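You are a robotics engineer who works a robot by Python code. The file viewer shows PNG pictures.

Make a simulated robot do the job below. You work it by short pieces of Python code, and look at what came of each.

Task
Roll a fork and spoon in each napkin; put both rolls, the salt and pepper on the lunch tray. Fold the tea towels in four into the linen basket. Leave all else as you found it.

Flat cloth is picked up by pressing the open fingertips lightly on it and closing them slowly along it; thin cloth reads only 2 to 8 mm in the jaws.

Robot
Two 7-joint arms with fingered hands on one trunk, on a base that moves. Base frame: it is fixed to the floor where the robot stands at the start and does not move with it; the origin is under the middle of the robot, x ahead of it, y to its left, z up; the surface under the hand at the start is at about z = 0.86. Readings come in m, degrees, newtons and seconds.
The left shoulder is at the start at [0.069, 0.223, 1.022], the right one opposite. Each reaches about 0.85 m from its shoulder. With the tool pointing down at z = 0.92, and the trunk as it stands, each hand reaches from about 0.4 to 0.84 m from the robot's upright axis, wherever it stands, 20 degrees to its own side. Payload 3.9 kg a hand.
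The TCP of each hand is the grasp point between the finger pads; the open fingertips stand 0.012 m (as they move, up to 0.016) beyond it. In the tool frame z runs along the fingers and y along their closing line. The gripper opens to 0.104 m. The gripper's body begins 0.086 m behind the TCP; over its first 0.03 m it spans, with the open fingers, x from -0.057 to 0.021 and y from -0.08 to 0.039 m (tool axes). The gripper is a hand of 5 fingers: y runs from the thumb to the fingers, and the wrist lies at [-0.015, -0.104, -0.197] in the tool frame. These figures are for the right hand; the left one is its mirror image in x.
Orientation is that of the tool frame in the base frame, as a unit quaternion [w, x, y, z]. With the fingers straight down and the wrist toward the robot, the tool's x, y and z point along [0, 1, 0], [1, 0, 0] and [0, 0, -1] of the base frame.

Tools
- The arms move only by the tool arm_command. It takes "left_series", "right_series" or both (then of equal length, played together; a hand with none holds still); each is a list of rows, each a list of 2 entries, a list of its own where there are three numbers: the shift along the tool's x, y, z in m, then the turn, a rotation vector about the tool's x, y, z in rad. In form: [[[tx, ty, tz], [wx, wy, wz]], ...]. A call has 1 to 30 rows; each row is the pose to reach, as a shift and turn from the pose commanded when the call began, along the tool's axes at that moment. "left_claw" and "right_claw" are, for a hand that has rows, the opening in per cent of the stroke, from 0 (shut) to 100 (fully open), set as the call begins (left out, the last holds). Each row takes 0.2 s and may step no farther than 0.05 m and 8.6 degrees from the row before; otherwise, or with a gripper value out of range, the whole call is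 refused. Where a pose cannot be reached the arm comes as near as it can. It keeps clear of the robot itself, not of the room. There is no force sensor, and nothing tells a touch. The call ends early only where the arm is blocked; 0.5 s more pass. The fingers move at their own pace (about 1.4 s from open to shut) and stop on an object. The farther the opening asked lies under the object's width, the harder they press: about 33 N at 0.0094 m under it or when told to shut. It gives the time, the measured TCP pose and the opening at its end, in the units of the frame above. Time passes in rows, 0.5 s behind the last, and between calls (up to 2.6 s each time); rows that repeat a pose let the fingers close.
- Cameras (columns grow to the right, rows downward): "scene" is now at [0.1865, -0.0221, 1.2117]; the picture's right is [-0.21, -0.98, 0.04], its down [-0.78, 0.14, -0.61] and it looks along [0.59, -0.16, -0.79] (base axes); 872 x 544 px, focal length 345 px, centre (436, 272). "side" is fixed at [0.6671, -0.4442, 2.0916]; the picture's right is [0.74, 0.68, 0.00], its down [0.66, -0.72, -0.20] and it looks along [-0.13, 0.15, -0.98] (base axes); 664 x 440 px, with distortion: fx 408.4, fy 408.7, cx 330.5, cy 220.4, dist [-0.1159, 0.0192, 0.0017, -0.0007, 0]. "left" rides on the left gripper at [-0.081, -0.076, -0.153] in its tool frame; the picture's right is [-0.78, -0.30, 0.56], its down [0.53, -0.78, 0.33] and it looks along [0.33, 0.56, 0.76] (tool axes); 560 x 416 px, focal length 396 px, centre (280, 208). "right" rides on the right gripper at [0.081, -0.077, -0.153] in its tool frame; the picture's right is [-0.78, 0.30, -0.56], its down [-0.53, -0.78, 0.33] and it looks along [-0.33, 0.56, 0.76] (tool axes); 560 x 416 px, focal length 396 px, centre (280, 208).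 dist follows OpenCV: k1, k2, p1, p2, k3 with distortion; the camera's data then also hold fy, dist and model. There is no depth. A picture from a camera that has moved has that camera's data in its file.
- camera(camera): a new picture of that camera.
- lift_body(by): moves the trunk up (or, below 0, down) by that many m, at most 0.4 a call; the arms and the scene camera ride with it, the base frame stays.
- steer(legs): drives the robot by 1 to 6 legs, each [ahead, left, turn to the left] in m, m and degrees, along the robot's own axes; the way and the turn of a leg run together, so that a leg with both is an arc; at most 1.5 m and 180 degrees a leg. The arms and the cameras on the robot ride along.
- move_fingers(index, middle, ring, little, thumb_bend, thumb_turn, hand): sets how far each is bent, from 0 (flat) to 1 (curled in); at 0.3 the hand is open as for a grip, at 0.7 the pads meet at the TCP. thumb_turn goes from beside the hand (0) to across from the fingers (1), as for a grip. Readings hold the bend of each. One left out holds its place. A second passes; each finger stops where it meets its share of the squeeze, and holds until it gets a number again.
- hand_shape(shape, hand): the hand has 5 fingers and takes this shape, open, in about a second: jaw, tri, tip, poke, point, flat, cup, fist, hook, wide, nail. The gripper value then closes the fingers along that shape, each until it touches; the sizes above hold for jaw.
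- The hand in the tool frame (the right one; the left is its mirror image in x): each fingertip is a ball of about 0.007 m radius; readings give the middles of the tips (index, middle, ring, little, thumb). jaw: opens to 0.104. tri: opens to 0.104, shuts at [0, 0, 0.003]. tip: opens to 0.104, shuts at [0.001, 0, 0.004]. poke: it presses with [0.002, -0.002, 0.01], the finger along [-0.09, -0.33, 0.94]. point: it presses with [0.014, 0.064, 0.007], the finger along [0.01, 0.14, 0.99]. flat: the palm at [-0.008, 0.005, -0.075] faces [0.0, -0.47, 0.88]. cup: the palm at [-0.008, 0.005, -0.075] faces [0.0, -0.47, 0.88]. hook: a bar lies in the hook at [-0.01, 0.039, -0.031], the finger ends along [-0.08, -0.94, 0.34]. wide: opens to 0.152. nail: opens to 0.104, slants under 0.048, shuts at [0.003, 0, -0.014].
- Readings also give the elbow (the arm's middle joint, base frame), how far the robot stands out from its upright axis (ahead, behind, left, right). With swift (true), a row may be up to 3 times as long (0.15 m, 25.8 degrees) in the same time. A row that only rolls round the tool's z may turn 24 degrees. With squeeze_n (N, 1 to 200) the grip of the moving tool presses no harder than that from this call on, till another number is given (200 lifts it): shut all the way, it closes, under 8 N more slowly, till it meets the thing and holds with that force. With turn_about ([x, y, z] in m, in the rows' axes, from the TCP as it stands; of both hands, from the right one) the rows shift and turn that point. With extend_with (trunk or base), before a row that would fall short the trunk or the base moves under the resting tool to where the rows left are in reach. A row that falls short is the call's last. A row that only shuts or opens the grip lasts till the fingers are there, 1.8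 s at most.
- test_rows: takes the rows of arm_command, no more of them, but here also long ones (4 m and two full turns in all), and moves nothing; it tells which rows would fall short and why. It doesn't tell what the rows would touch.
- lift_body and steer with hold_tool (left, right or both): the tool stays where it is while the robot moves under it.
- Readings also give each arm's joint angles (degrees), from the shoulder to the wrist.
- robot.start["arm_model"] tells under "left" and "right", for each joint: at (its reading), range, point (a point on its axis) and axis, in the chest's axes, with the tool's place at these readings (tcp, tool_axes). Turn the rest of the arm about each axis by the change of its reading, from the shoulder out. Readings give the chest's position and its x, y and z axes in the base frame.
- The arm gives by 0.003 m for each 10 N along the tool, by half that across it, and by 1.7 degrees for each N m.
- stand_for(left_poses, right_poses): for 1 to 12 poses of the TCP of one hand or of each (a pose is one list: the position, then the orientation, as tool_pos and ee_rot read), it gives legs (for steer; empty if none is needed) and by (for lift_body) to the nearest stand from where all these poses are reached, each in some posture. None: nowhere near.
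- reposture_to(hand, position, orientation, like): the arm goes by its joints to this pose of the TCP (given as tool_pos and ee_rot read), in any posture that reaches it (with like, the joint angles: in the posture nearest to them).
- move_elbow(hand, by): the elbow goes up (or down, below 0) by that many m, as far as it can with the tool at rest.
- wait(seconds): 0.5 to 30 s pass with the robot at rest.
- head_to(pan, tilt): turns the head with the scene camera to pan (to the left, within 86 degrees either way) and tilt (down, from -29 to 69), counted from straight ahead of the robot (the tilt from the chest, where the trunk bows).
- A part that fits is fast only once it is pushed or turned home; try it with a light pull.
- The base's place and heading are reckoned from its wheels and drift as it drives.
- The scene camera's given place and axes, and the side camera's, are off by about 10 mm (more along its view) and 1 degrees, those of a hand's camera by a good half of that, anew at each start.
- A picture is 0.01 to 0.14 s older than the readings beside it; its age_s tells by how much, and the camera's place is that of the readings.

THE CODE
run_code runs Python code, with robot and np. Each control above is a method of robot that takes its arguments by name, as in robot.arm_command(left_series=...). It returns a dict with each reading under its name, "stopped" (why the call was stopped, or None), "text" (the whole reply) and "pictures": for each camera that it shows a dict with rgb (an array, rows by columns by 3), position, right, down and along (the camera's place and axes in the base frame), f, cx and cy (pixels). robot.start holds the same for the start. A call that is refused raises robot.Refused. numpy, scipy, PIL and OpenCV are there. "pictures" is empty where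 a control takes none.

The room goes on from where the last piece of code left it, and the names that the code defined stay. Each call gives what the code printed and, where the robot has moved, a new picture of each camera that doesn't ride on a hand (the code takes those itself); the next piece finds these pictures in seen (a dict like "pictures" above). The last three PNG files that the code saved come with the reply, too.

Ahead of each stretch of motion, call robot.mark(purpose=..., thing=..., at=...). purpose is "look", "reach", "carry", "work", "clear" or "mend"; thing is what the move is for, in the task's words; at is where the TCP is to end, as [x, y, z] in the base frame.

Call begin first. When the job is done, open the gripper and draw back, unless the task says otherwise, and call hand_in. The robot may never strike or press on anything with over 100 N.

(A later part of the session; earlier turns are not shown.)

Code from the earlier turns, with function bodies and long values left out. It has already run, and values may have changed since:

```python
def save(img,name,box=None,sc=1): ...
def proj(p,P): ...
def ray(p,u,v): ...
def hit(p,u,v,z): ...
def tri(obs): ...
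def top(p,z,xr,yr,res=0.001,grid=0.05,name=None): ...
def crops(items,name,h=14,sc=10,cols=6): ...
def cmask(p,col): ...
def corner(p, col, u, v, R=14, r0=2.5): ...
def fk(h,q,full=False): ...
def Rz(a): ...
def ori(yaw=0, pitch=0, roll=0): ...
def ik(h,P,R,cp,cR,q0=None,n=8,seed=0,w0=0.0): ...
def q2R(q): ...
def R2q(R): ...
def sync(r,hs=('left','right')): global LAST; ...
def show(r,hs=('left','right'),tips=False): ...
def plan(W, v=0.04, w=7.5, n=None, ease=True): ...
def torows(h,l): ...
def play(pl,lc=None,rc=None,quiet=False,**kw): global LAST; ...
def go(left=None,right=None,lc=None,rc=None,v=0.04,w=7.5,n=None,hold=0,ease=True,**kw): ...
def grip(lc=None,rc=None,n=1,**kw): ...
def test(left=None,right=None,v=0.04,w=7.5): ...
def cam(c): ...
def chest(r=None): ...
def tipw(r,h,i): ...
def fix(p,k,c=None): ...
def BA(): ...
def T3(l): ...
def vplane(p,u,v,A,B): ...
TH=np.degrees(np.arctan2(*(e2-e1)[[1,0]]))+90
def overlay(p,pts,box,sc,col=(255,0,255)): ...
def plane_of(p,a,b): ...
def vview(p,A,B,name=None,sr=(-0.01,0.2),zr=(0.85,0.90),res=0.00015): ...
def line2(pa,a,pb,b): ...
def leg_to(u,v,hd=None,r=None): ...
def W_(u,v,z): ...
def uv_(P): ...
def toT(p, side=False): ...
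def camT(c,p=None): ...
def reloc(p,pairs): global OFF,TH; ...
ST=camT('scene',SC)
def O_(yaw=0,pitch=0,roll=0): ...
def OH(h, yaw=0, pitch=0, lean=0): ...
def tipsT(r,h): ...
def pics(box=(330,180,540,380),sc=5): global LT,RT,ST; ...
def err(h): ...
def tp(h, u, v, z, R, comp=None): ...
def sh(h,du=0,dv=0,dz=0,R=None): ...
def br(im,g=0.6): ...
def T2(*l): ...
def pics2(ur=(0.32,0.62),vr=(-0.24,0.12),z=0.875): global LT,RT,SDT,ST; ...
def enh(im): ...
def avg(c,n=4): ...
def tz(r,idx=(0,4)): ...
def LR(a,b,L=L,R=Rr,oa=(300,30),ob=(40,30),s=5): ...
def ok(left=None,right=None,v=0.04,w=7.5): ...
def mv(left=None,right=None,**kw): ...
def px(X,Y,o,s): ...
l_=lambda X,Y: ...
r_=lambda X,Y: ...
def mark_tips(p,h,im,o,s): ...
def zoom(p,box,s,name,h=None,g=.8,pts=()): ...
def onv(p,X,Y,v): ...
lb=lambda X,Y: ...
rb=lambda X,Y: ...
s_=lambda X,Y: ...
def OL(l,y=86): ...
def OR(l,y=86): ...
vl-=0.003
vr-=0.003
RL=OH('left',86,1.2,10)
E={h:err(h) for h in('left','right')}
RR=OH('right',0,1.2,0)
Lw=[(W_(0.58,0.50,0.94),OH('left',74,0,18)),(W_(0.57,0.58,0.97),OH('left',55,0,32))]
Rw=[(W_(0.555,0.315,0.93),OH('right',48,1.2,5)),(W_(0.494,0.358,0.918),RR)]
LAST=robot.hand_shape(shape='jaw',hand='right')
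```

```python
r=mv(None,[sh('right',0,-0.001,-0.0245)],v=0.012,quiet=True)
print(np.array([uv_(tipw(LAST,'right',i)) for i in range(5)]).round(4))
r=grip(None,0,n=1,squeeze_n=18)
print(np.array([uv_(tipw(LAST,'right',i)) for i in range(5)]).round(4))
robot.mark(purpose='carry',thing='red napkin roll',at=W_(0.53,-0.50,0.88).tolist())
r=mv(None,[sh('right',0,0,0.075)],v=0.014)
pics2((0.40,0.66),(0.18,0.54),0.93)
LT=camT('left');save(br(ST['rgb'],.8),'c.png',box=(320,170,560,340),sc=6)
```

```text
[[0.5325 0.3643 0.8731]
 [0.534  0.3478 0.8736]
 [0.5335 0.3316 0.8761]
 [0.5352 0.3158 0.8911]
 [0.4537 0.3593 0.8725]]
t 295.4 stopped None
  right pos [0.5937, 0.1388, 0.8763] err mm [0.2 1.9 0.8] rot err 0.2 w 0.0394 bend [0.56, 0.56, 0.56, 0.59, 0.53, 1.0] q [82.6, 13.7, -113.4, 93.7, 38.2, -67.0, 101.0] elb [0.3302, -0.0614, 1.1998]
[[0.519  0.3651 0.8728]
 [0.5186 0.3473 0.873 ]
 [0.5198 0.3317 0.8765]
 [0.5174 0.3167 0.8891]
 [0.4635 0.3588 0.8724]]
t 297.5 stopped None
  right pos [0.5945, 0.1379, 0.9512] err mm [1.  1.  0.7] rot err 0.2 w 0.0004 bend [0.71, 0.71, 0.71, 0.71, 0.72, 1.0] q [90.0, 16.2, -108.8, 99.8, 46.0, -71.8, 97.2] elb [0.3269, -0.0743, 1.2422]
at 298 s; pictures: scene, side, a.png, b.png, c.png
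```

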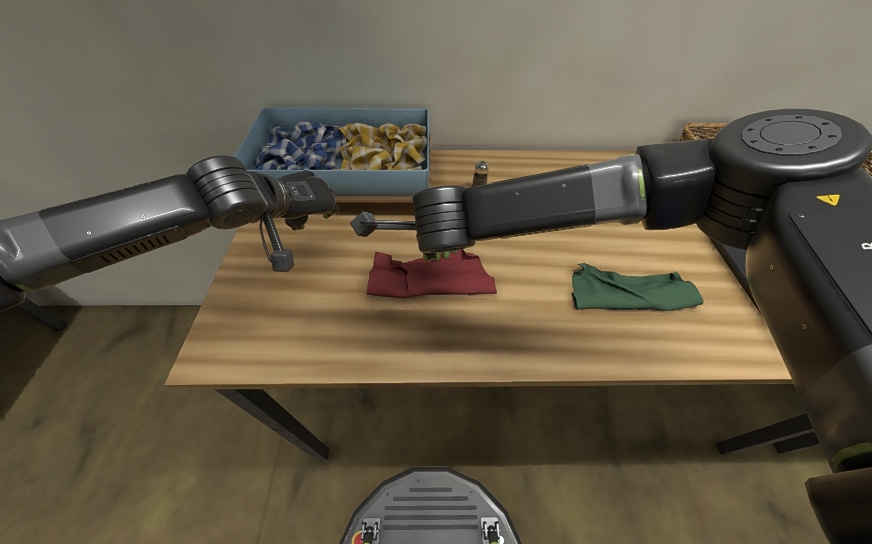

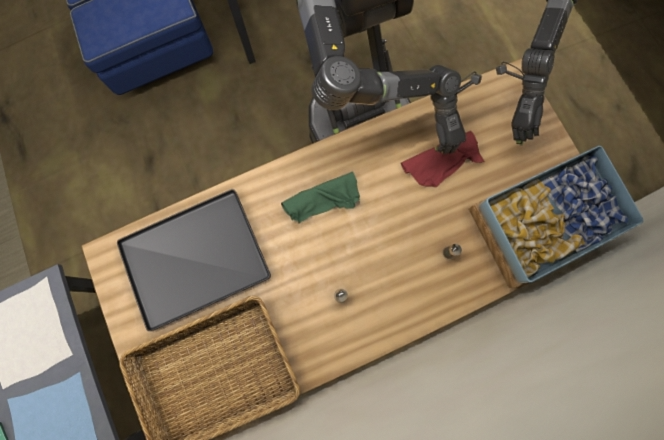

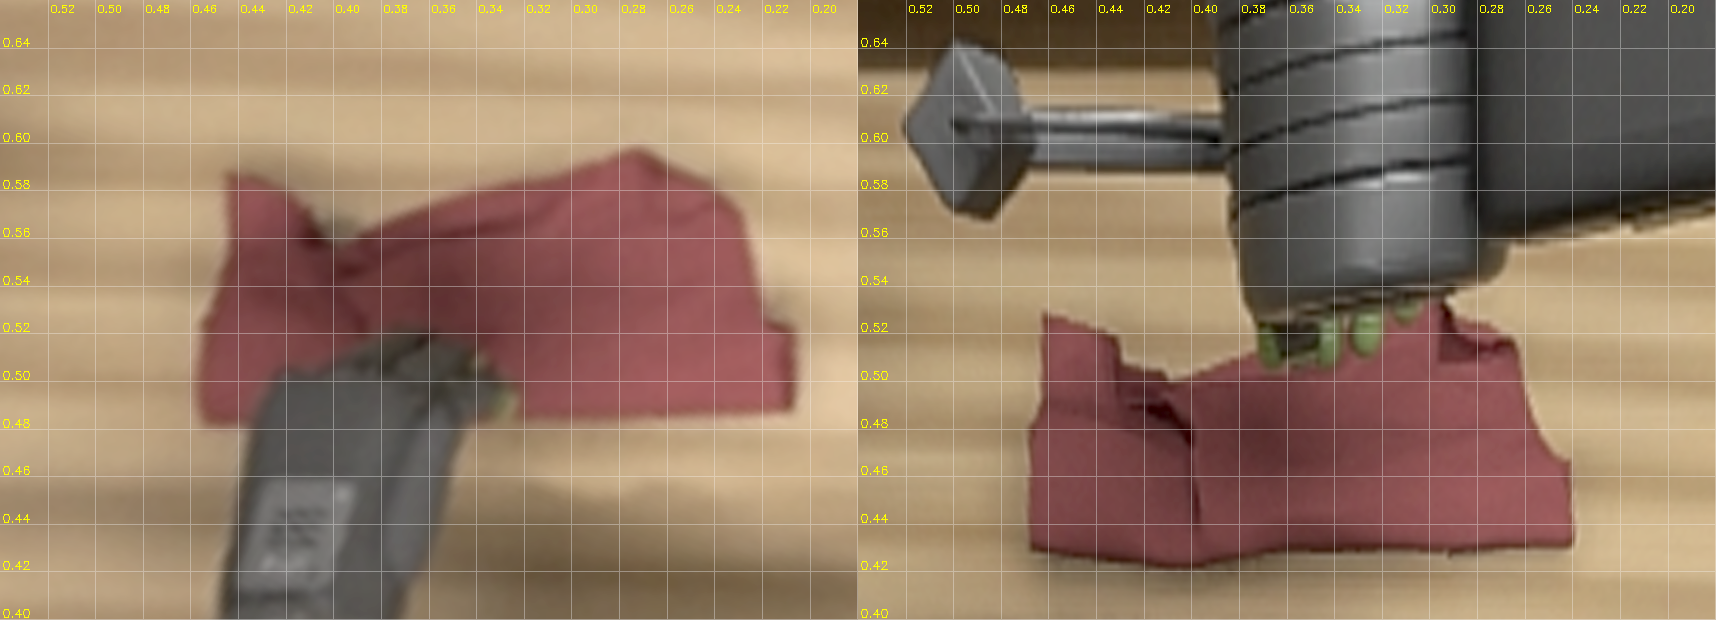

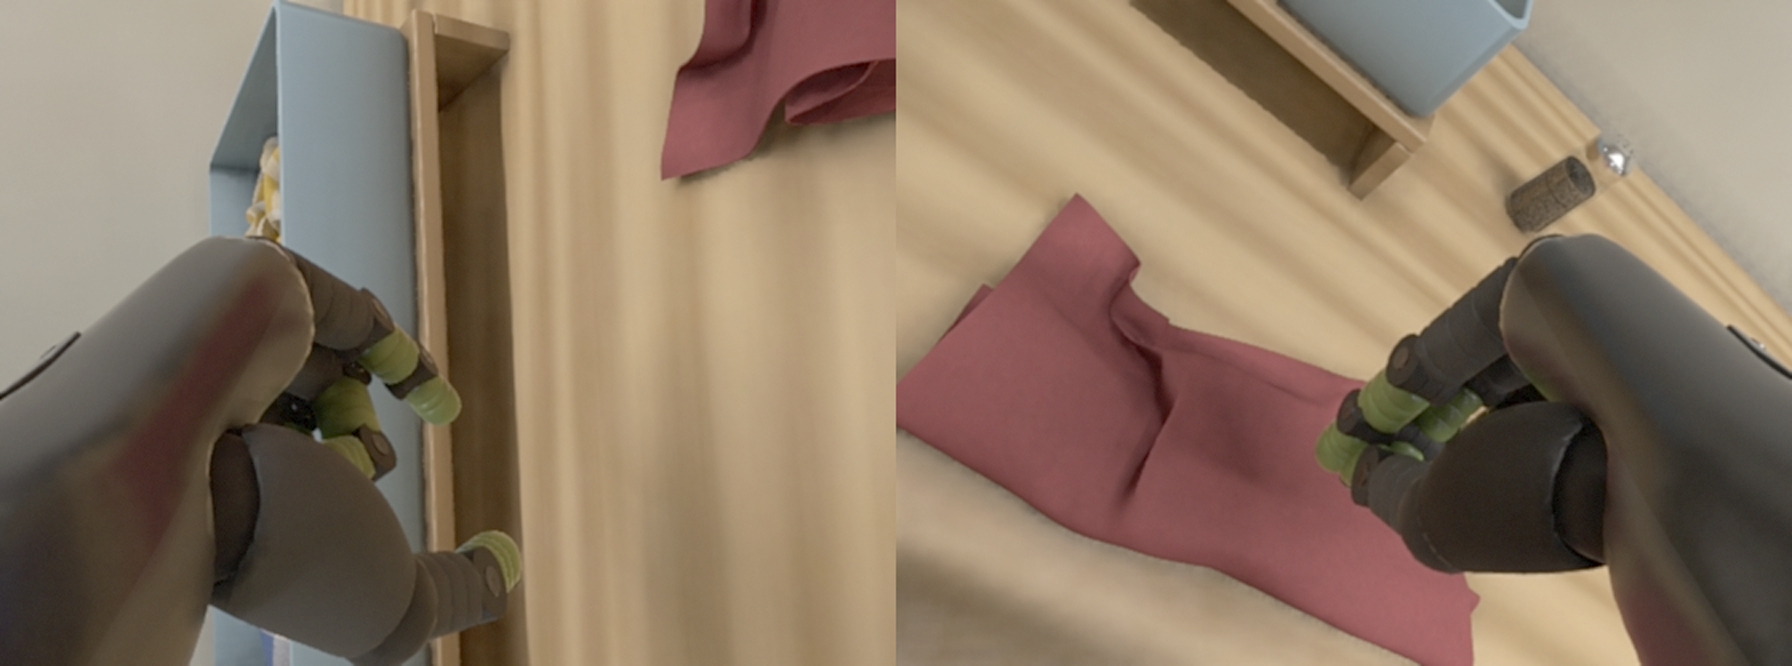

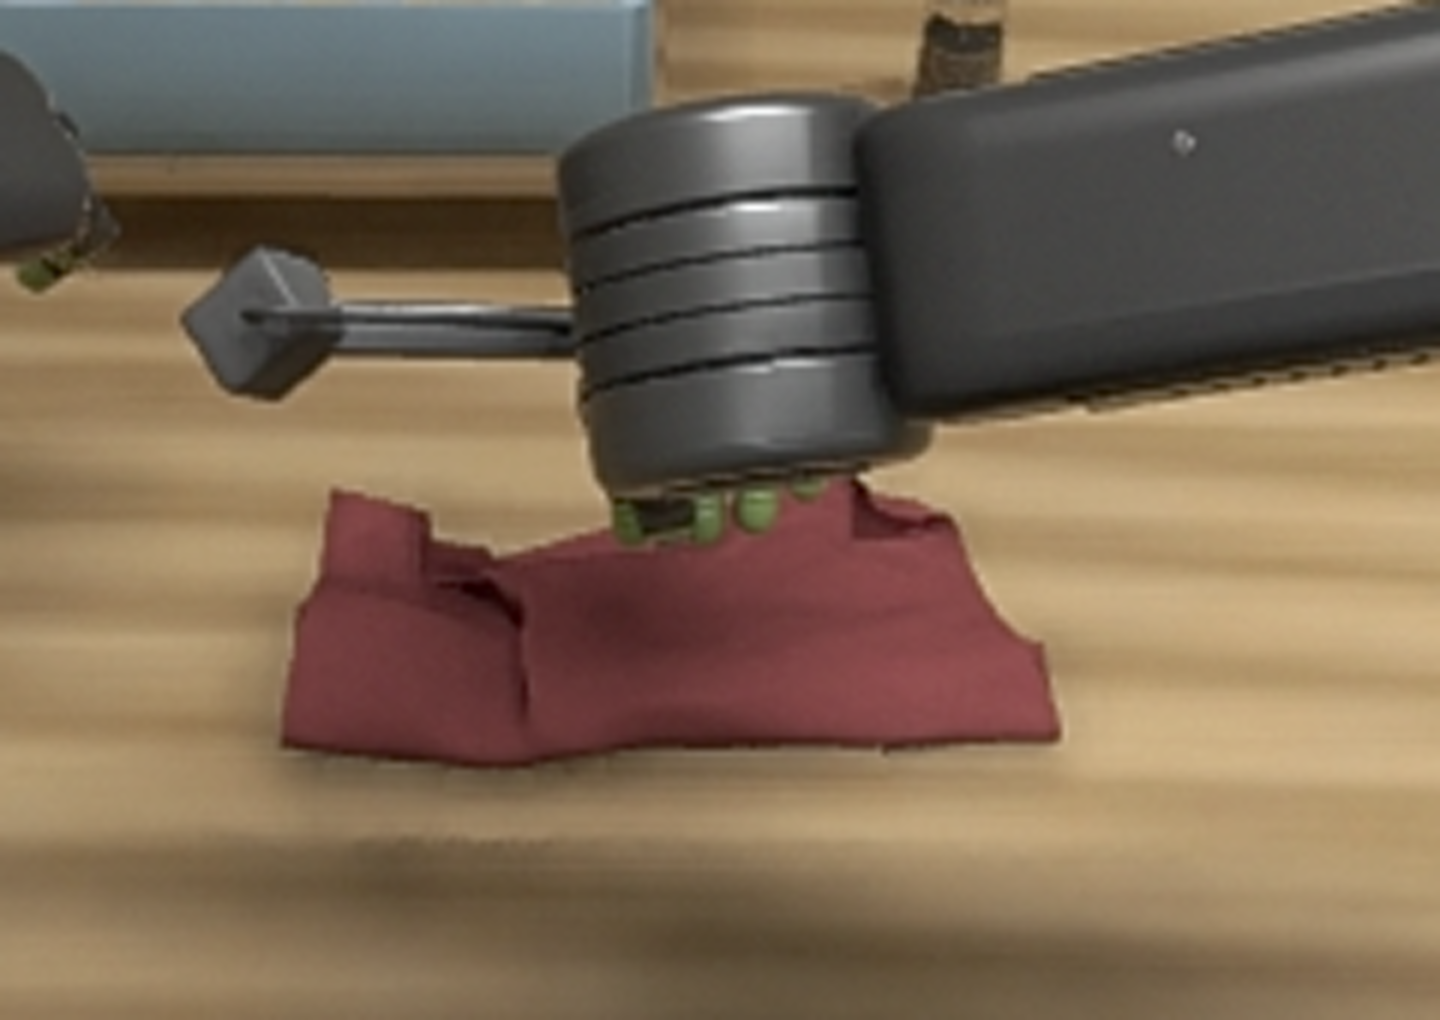

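```python
robot.mark(purpose='mend',thing='red napkin roll',at=W_(0.492,0.357,0.875).tolist())
r=mv(None,[(W_(0.492,0.357,0.905),RR),(W_(0.492,0.357,0.8735),RR)],rc=60,v=[0.012,0.012],quiet=True)
print(np.array([uv_(tipw(LAST,'right',i)) for i in range(5)]).round(4),LAST['right_width'])
r=play({'right':[sh('right',0,0,z) for z in(0,0.001,0.002,0.003,0.004,0.005,0.0055,0.0055)]},None,0,squeeze_n=30)
print(np.array([uv_(tipw(LAST,'right',i)) for i in range(5)]).round(4))
pics2((0.40,0.66),(0.18,0.54),0.872)
```

```text
[[0.5314 0.3648 0.8715]
 [0.5309 0.3478 0.8713]
 [0.5311 0.33   0.8764]
 [0.5323 0.3163 0.8877]
 [0.4542 0.3594 0.8699]] 0.0635
t 302.8 stopped None
  right pos [0.5923, 0.1396, 0.8827] err mm [0.7 2.  3.7] rot err 0.2 w 0.0003 bend [0.7, 0.71, 0.72, 0.46, 0.67, 1.0] q [83.5, 14.1, -113.2, 94.8, 38.7, -67.5, 101.1] elb [0.3312, -0.0634, 1.2081]
[[0.494  0.3667 0.8793]
 [0.4947 0.3481 0.88  ]
 [0.4916 0.3326 0.8811]
 [0.5321 0.3162 0.8949]
 [0.4824 0.3594 0.8805]]
at 303 s; pictures: scene, side, a.png, b.png
```

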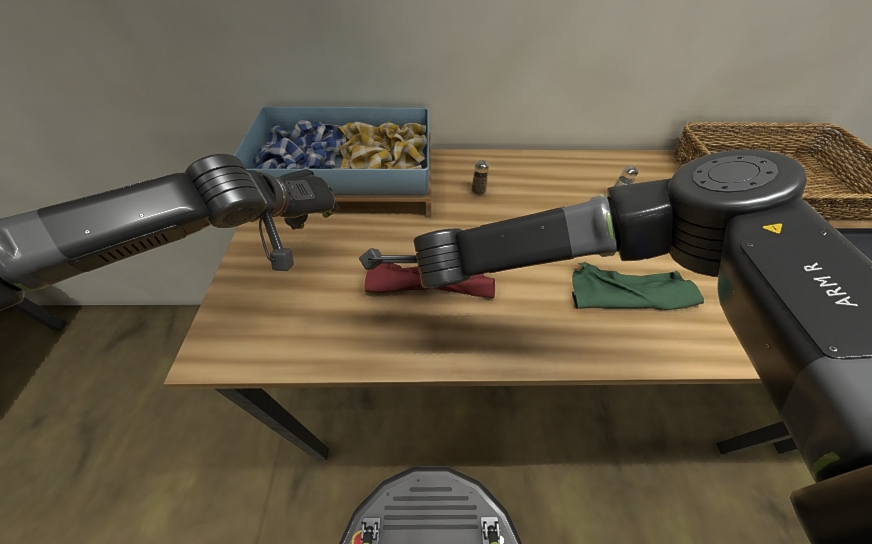

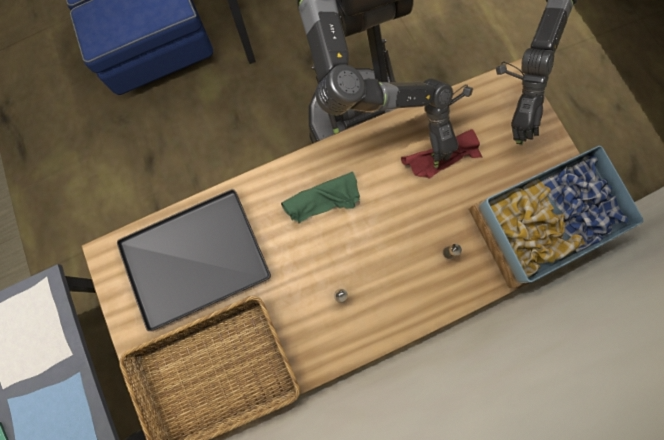

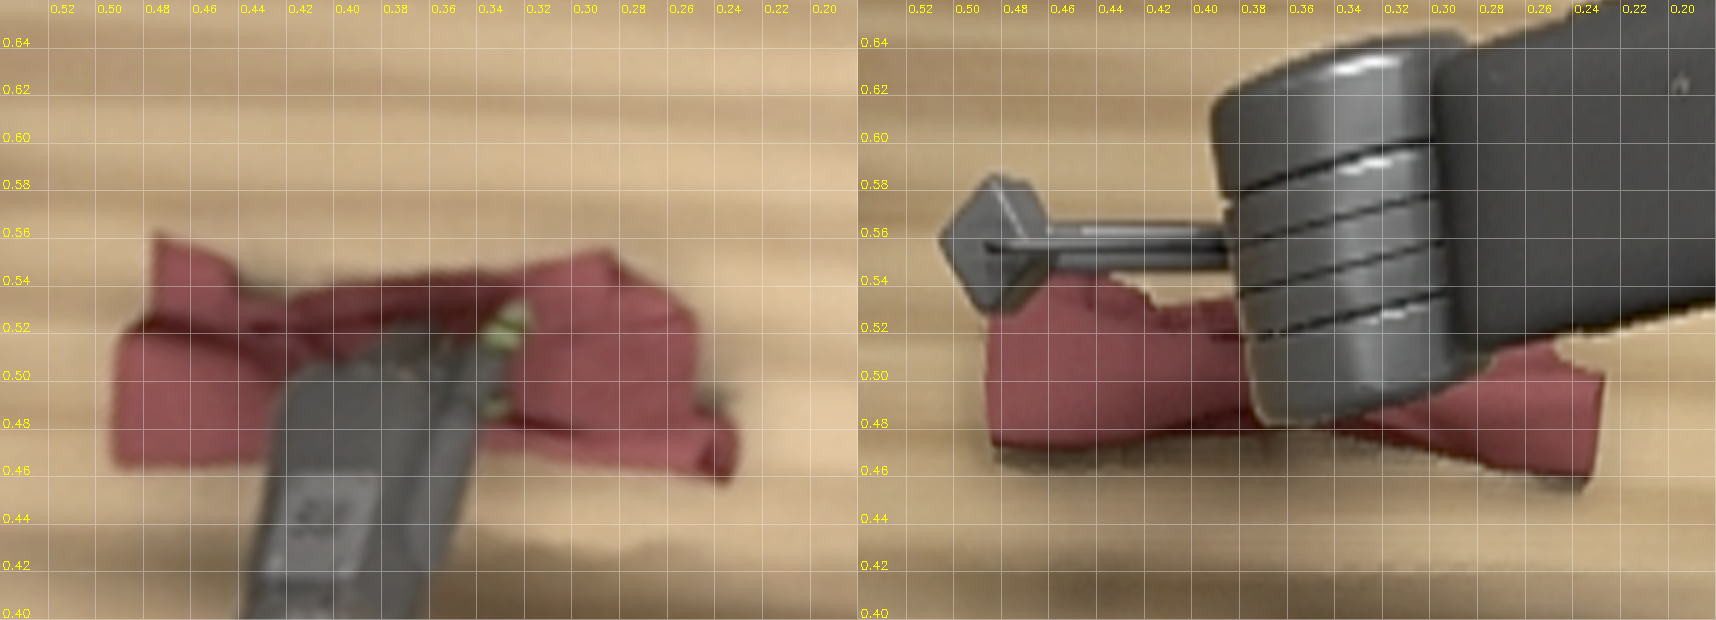

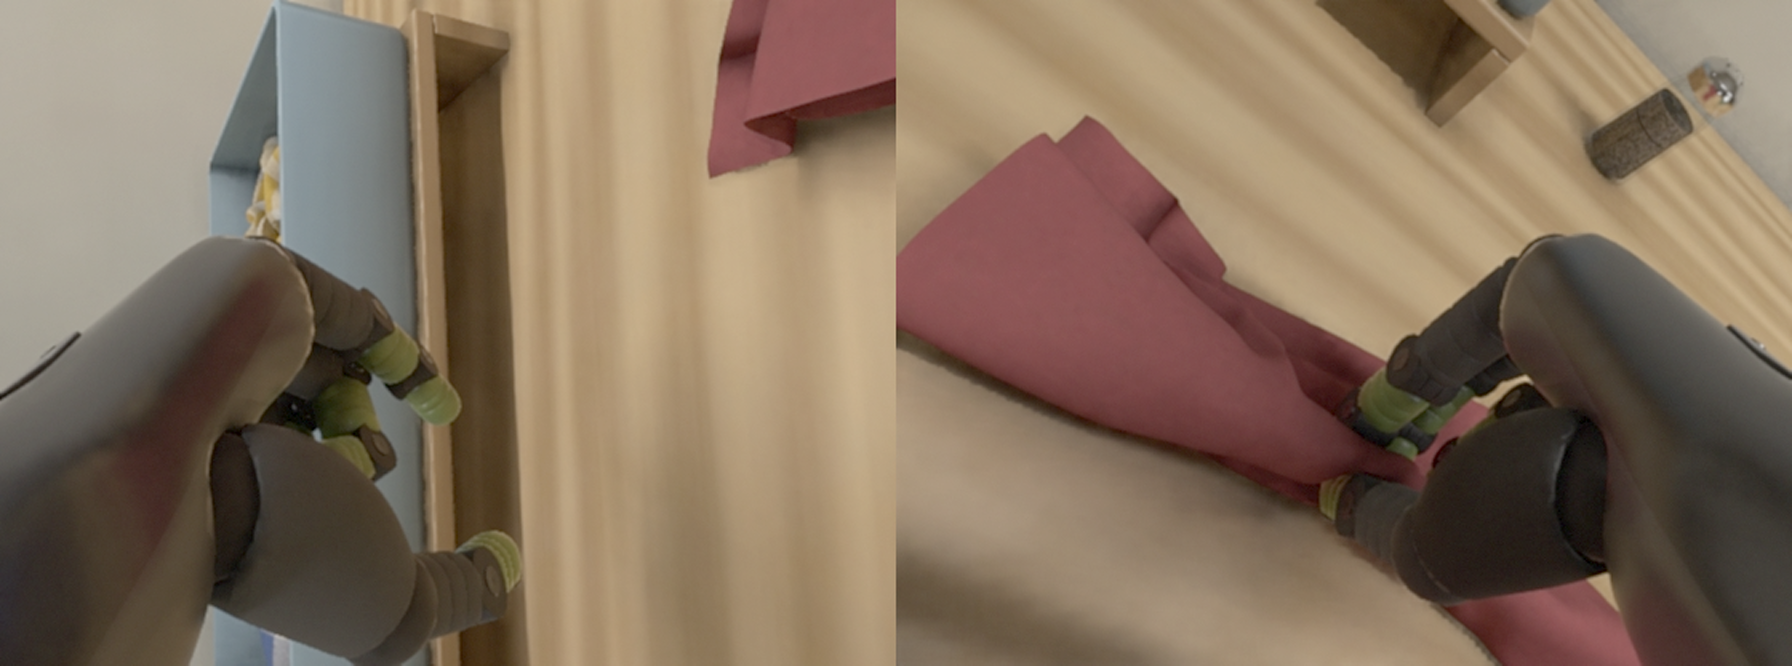

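```python
robot.mark(purpose='carry',thing='red napkin roll',at=W_(0.53,-0.50,0.88).tolist())
r=mv(None,[sh('right',0,0,0.028)],v=0.008)
pics2((0.40,0.66),(0.18,0.54),0.89)
save(br(ST['rgb'],.7),'c.png',box=(340,210,520,330),sc=8)
```

```text
t 304.9 stopped None
  right pos [0.5913, 0.1394, 0.9072] err mm [-0.3  1.8  0.2] rot err 0.2 w 0.0 bend [0.7, 0.71, 0.71, 0.45, 0.68, 1.0] q [85.9, 15.0, -111.2, 97.3, 41.3, -69.7, 99.6] elb [0.33, -0.0686, 1.2192]
at 305 s; pictures: scene, side, a.png, b.png, c.png
```

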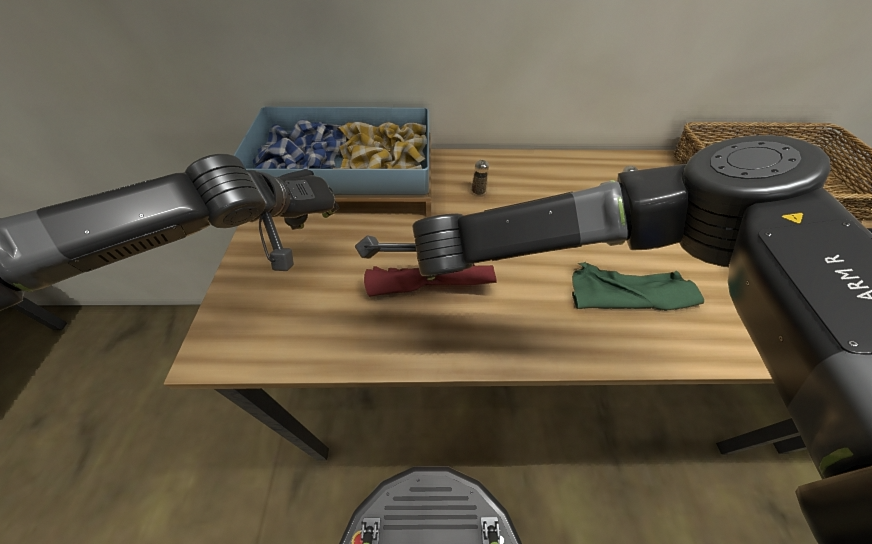

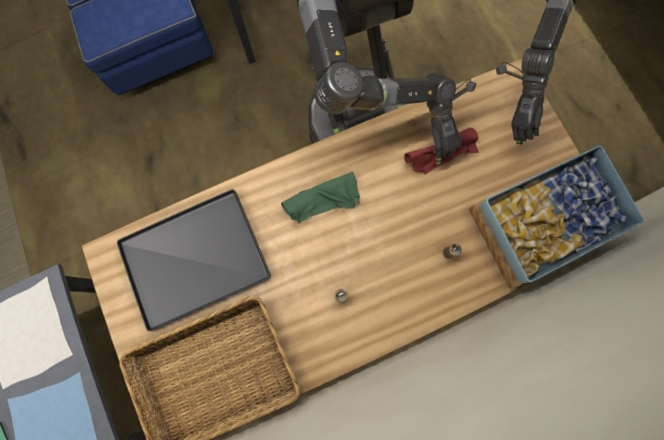

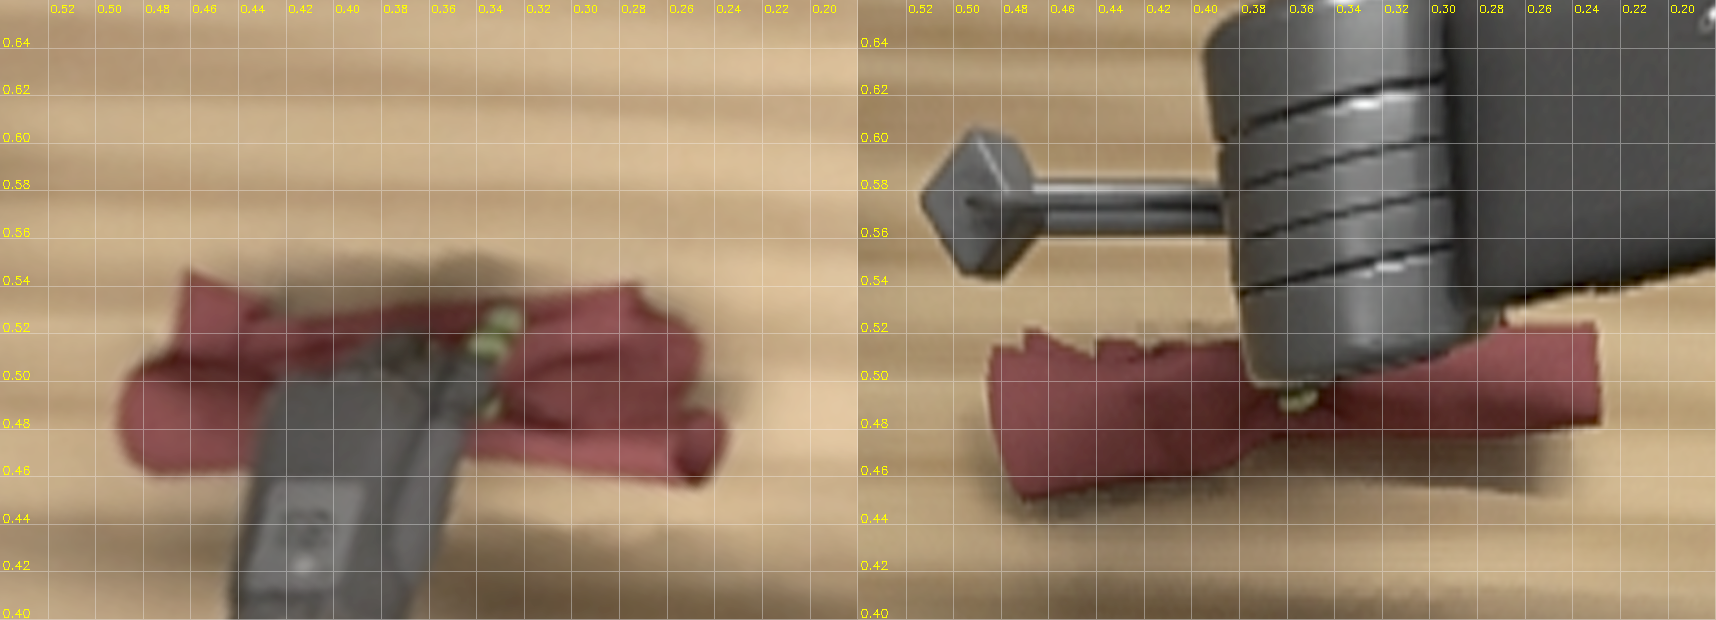

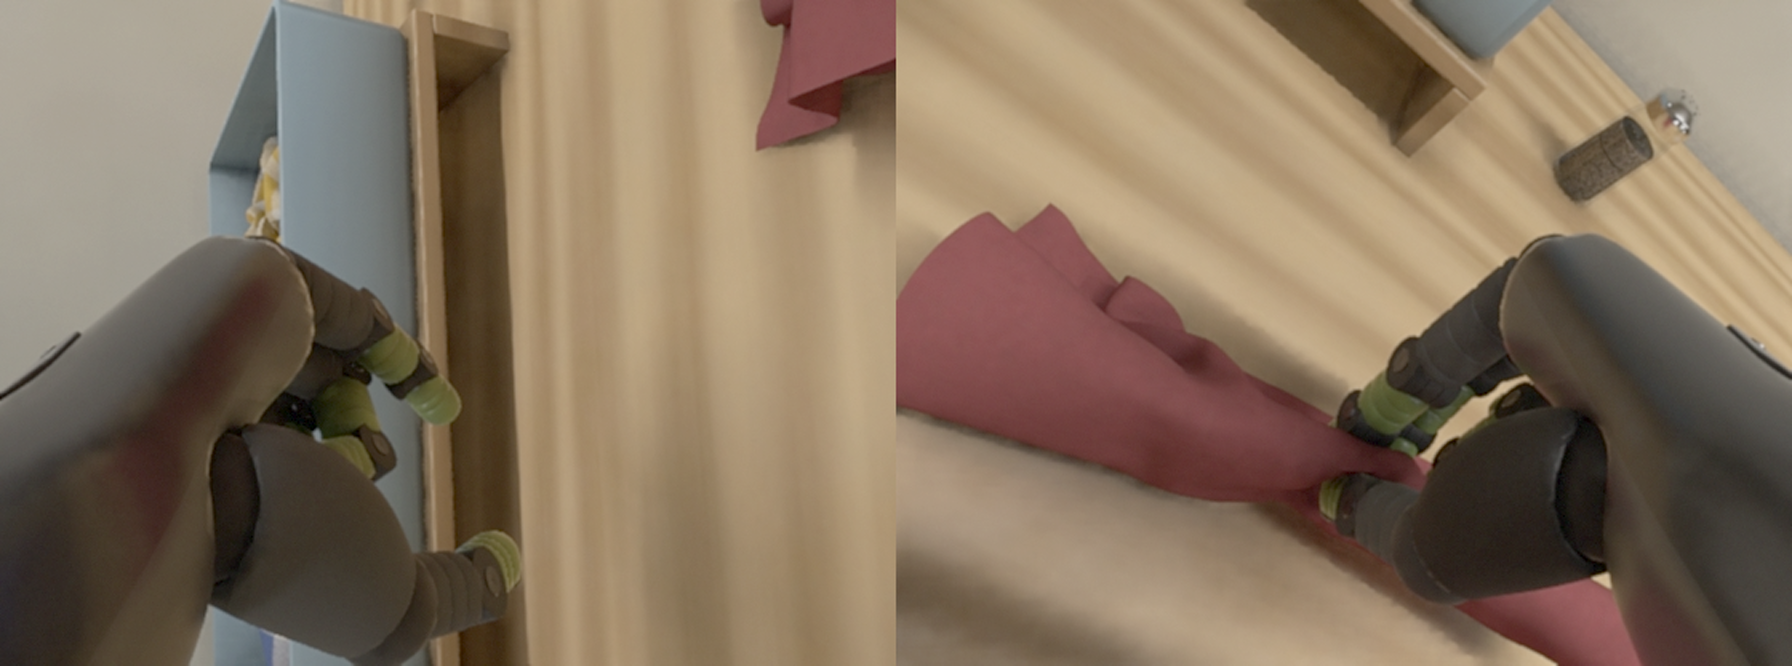

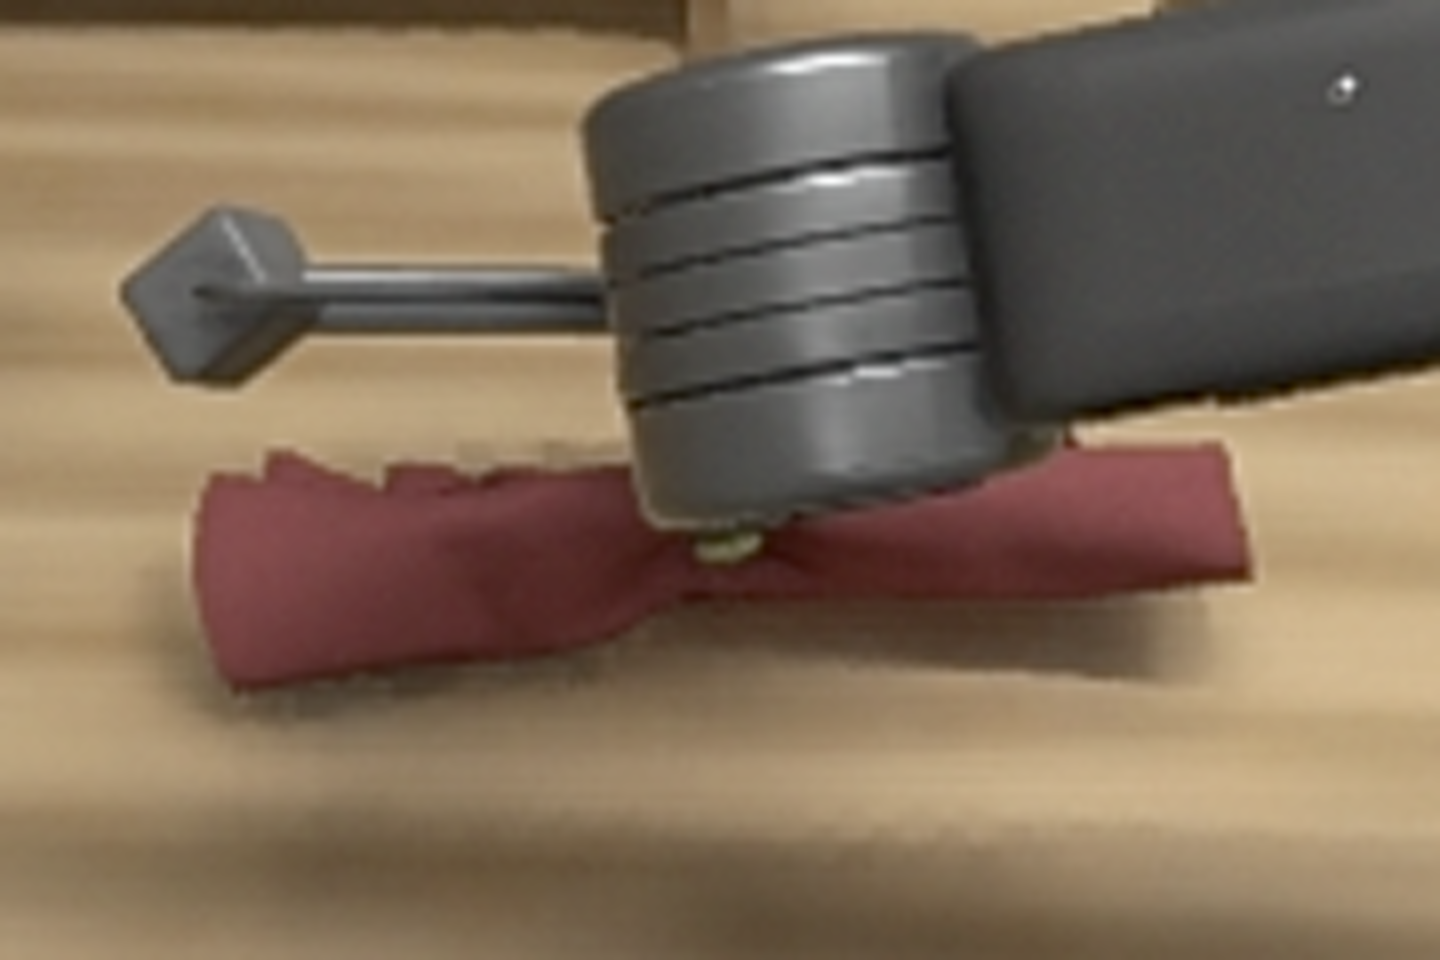

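```python
r=mv(None,[sh('right',0,0,0.022,OH('right',0,1.2,-10))],v=0.008,w=3)
pics2((0.40,0.66),(0.18,0.54),0.91)
save(br(ST['rgb'],.7),'c.png',box=(340,210,520,330),sc=8)
```

```text
t 306.5 stopped None
  right pos [0.5931, 0.1405, 0.9313] err mm [1.5 2.9 2.3] rot err 0.2 w 0.0 bend [0.7, 0.71, 0.71, 0.45, 0.68, 1.0] q [86.0, 21.6, -108.5, 102.2, 39.6, -63.1, 102.8] elb [0.3105, -0.1003, 1.2199]
at 307 s; pictures: scene, side, a.png, b.png, c.png
```

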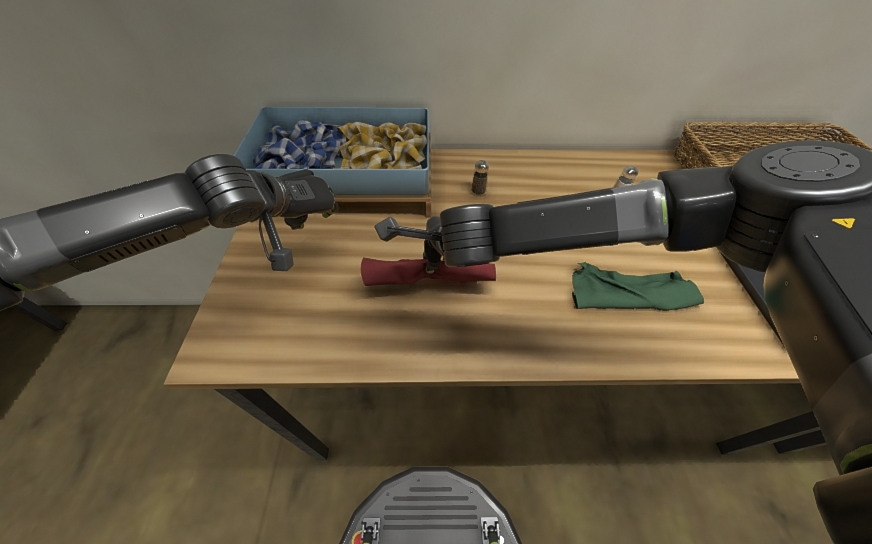

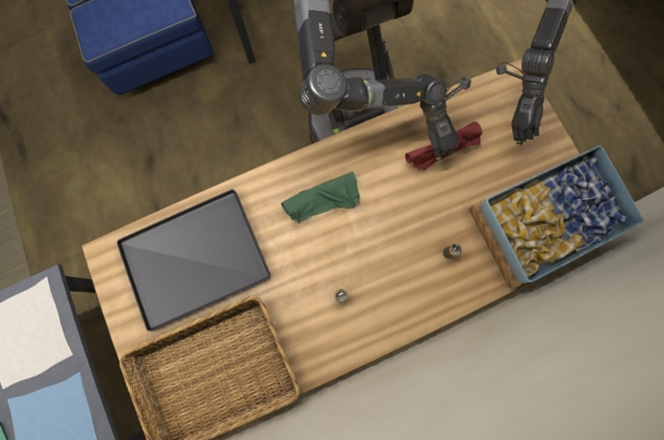

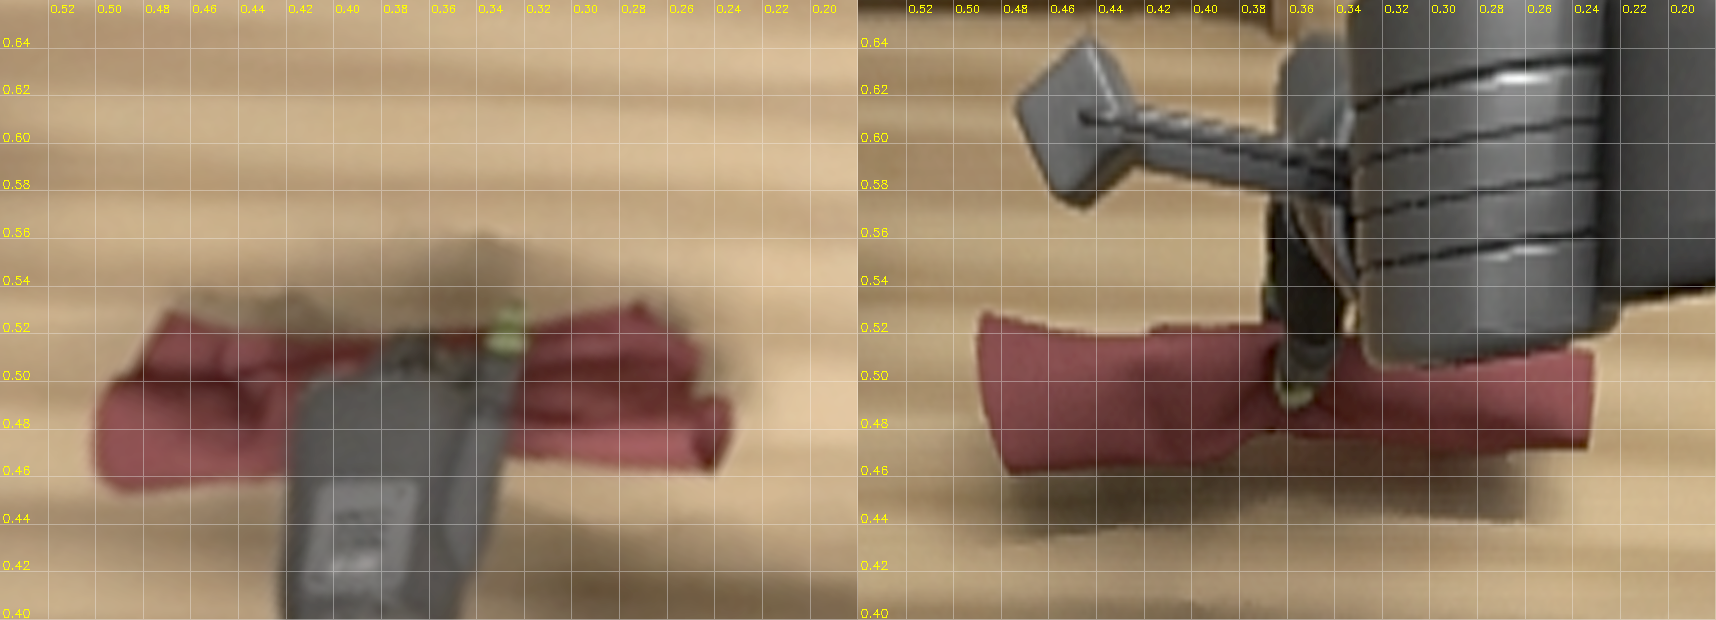

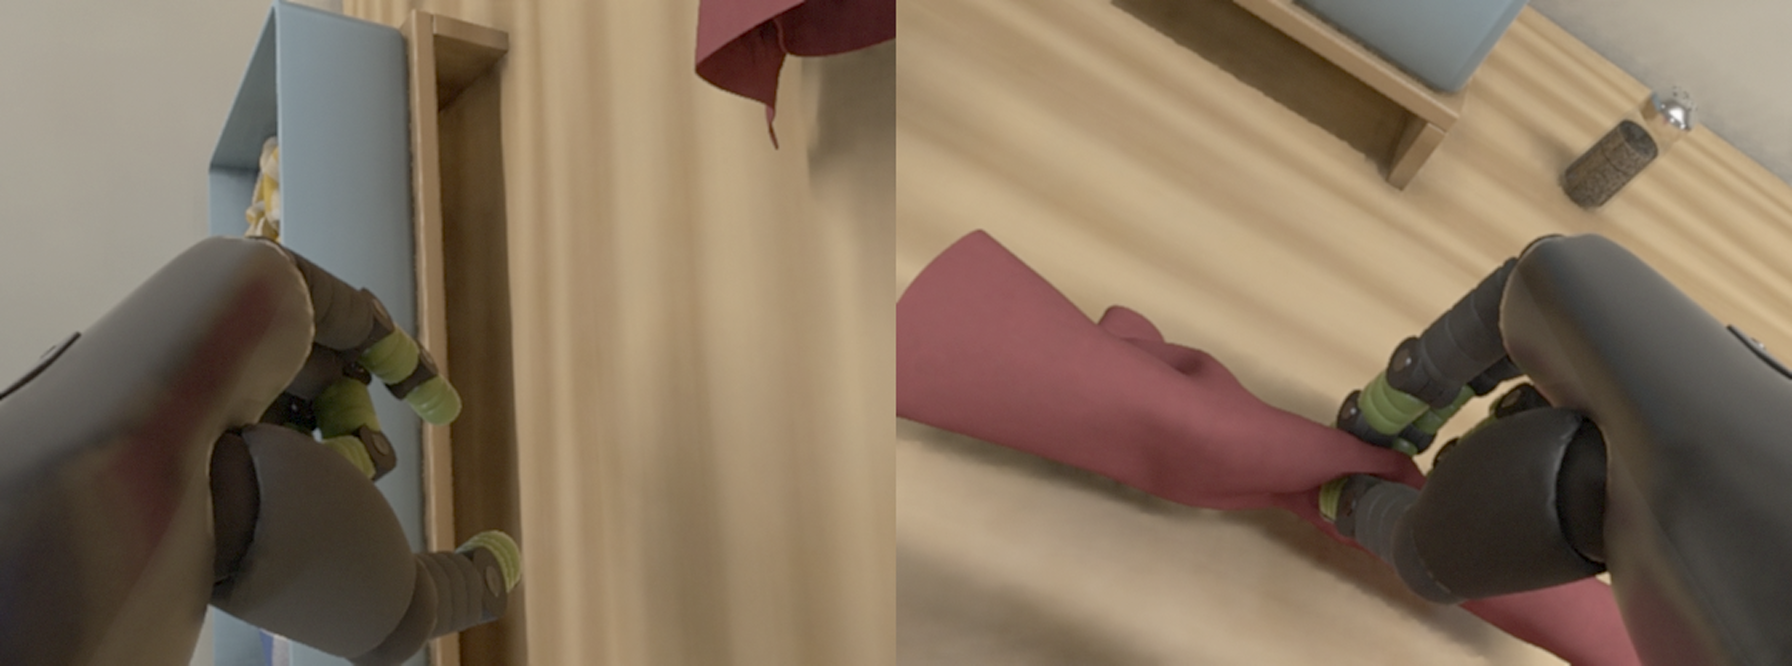

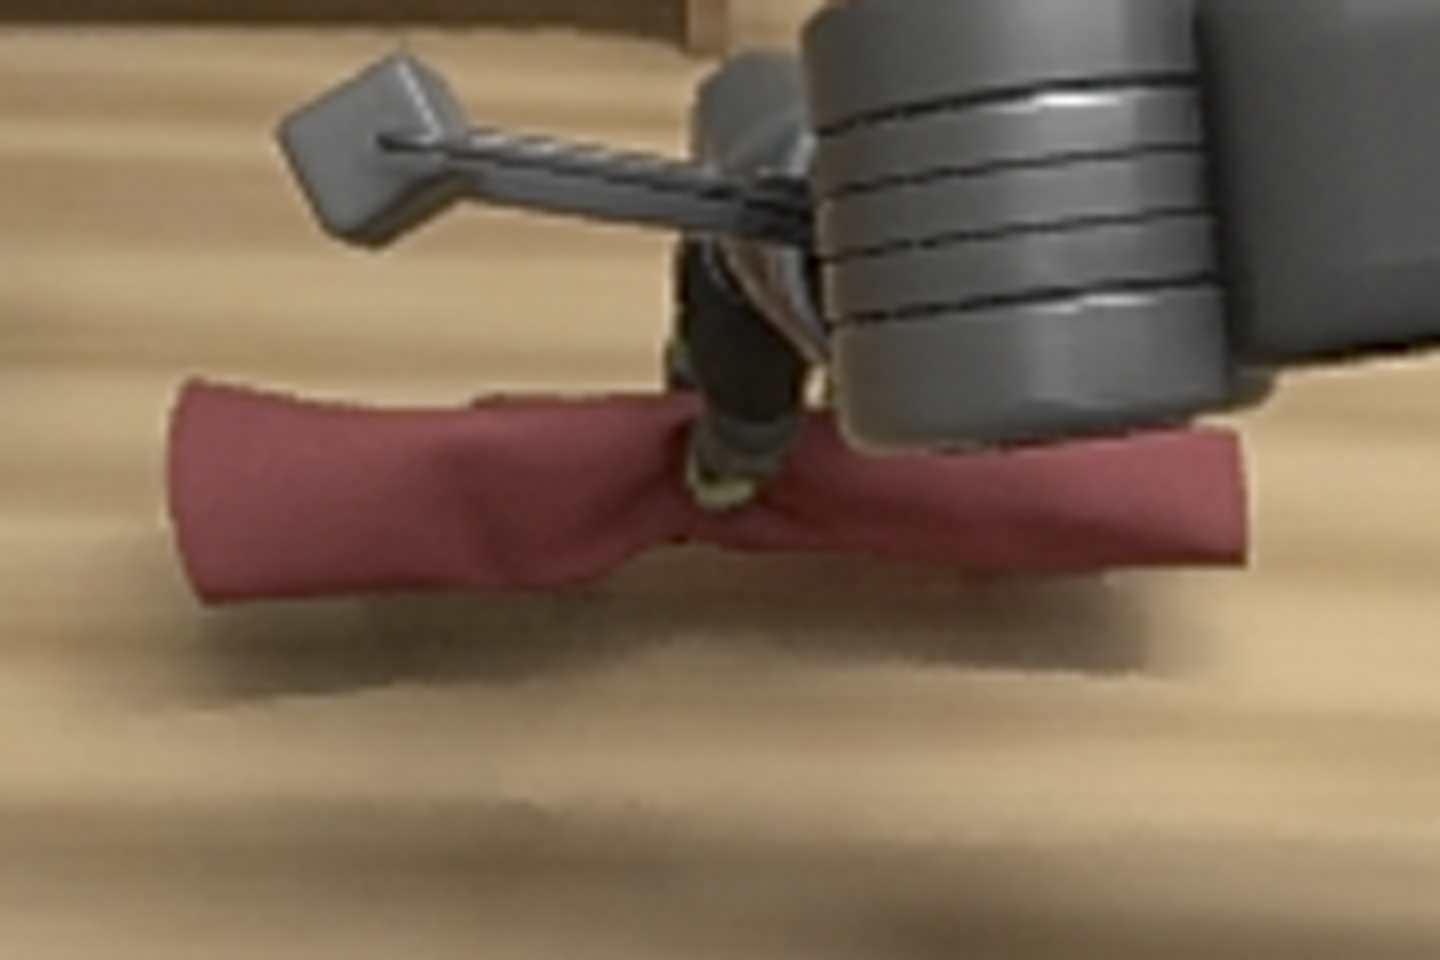

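```python
robot.mark(purpose='carry',thing='red napkin roll',at=W_(0.53,-0.50,0.88).tolist())
r=mv(None,[(W_(0.485,0.33,0.96),OH('right',0,1.2,-10)),(W_(0.45,0.17,0.975),OH('right',0,1.2,-10))],v=0.02,quiet=True)
leg=leg_to(0.05,0.03,hd=TH);print(leg)
r=robot.steer(legs=[leg]);sync(r);print(r['robot x, y, heading'],r['stopped'],uv_([*r['robot x, y, heading'][:2],0]))
robot.mark(purpose='reach',thing='pepper',at=W_(0.796,0.236,0.915).tolist())
LAST=robot.hand_shape(shape='jaw',hand='left')
S=avg('scene',3);L=avg('left',3);Rr=avg('right',1);SD=avg('side',2)
save(br(S['rgb'],.8),'c.png',sc=1.8);save(br(np.hstack([L['rgb'],Rr['rgb']]),.7),'b.png',sc=1.6)
print(uv_(LAST['left_tool_pos']),uv_(LAST['right_tool_pos']),LAST['right_width'])
```

```text
[0.045533798343318825, -0.3281413216850995, -0.06399428987419853]
[0.055, 0.0096, -22.9] None [0.04958041 0.02741954 0.        ]
[0.61587012 0.25390005 0.9693    ] [ 0.49977708 -0.15586942  0.9765    ] 0.0
at 324 s; pictures: scene, side, c.png, b.png
```

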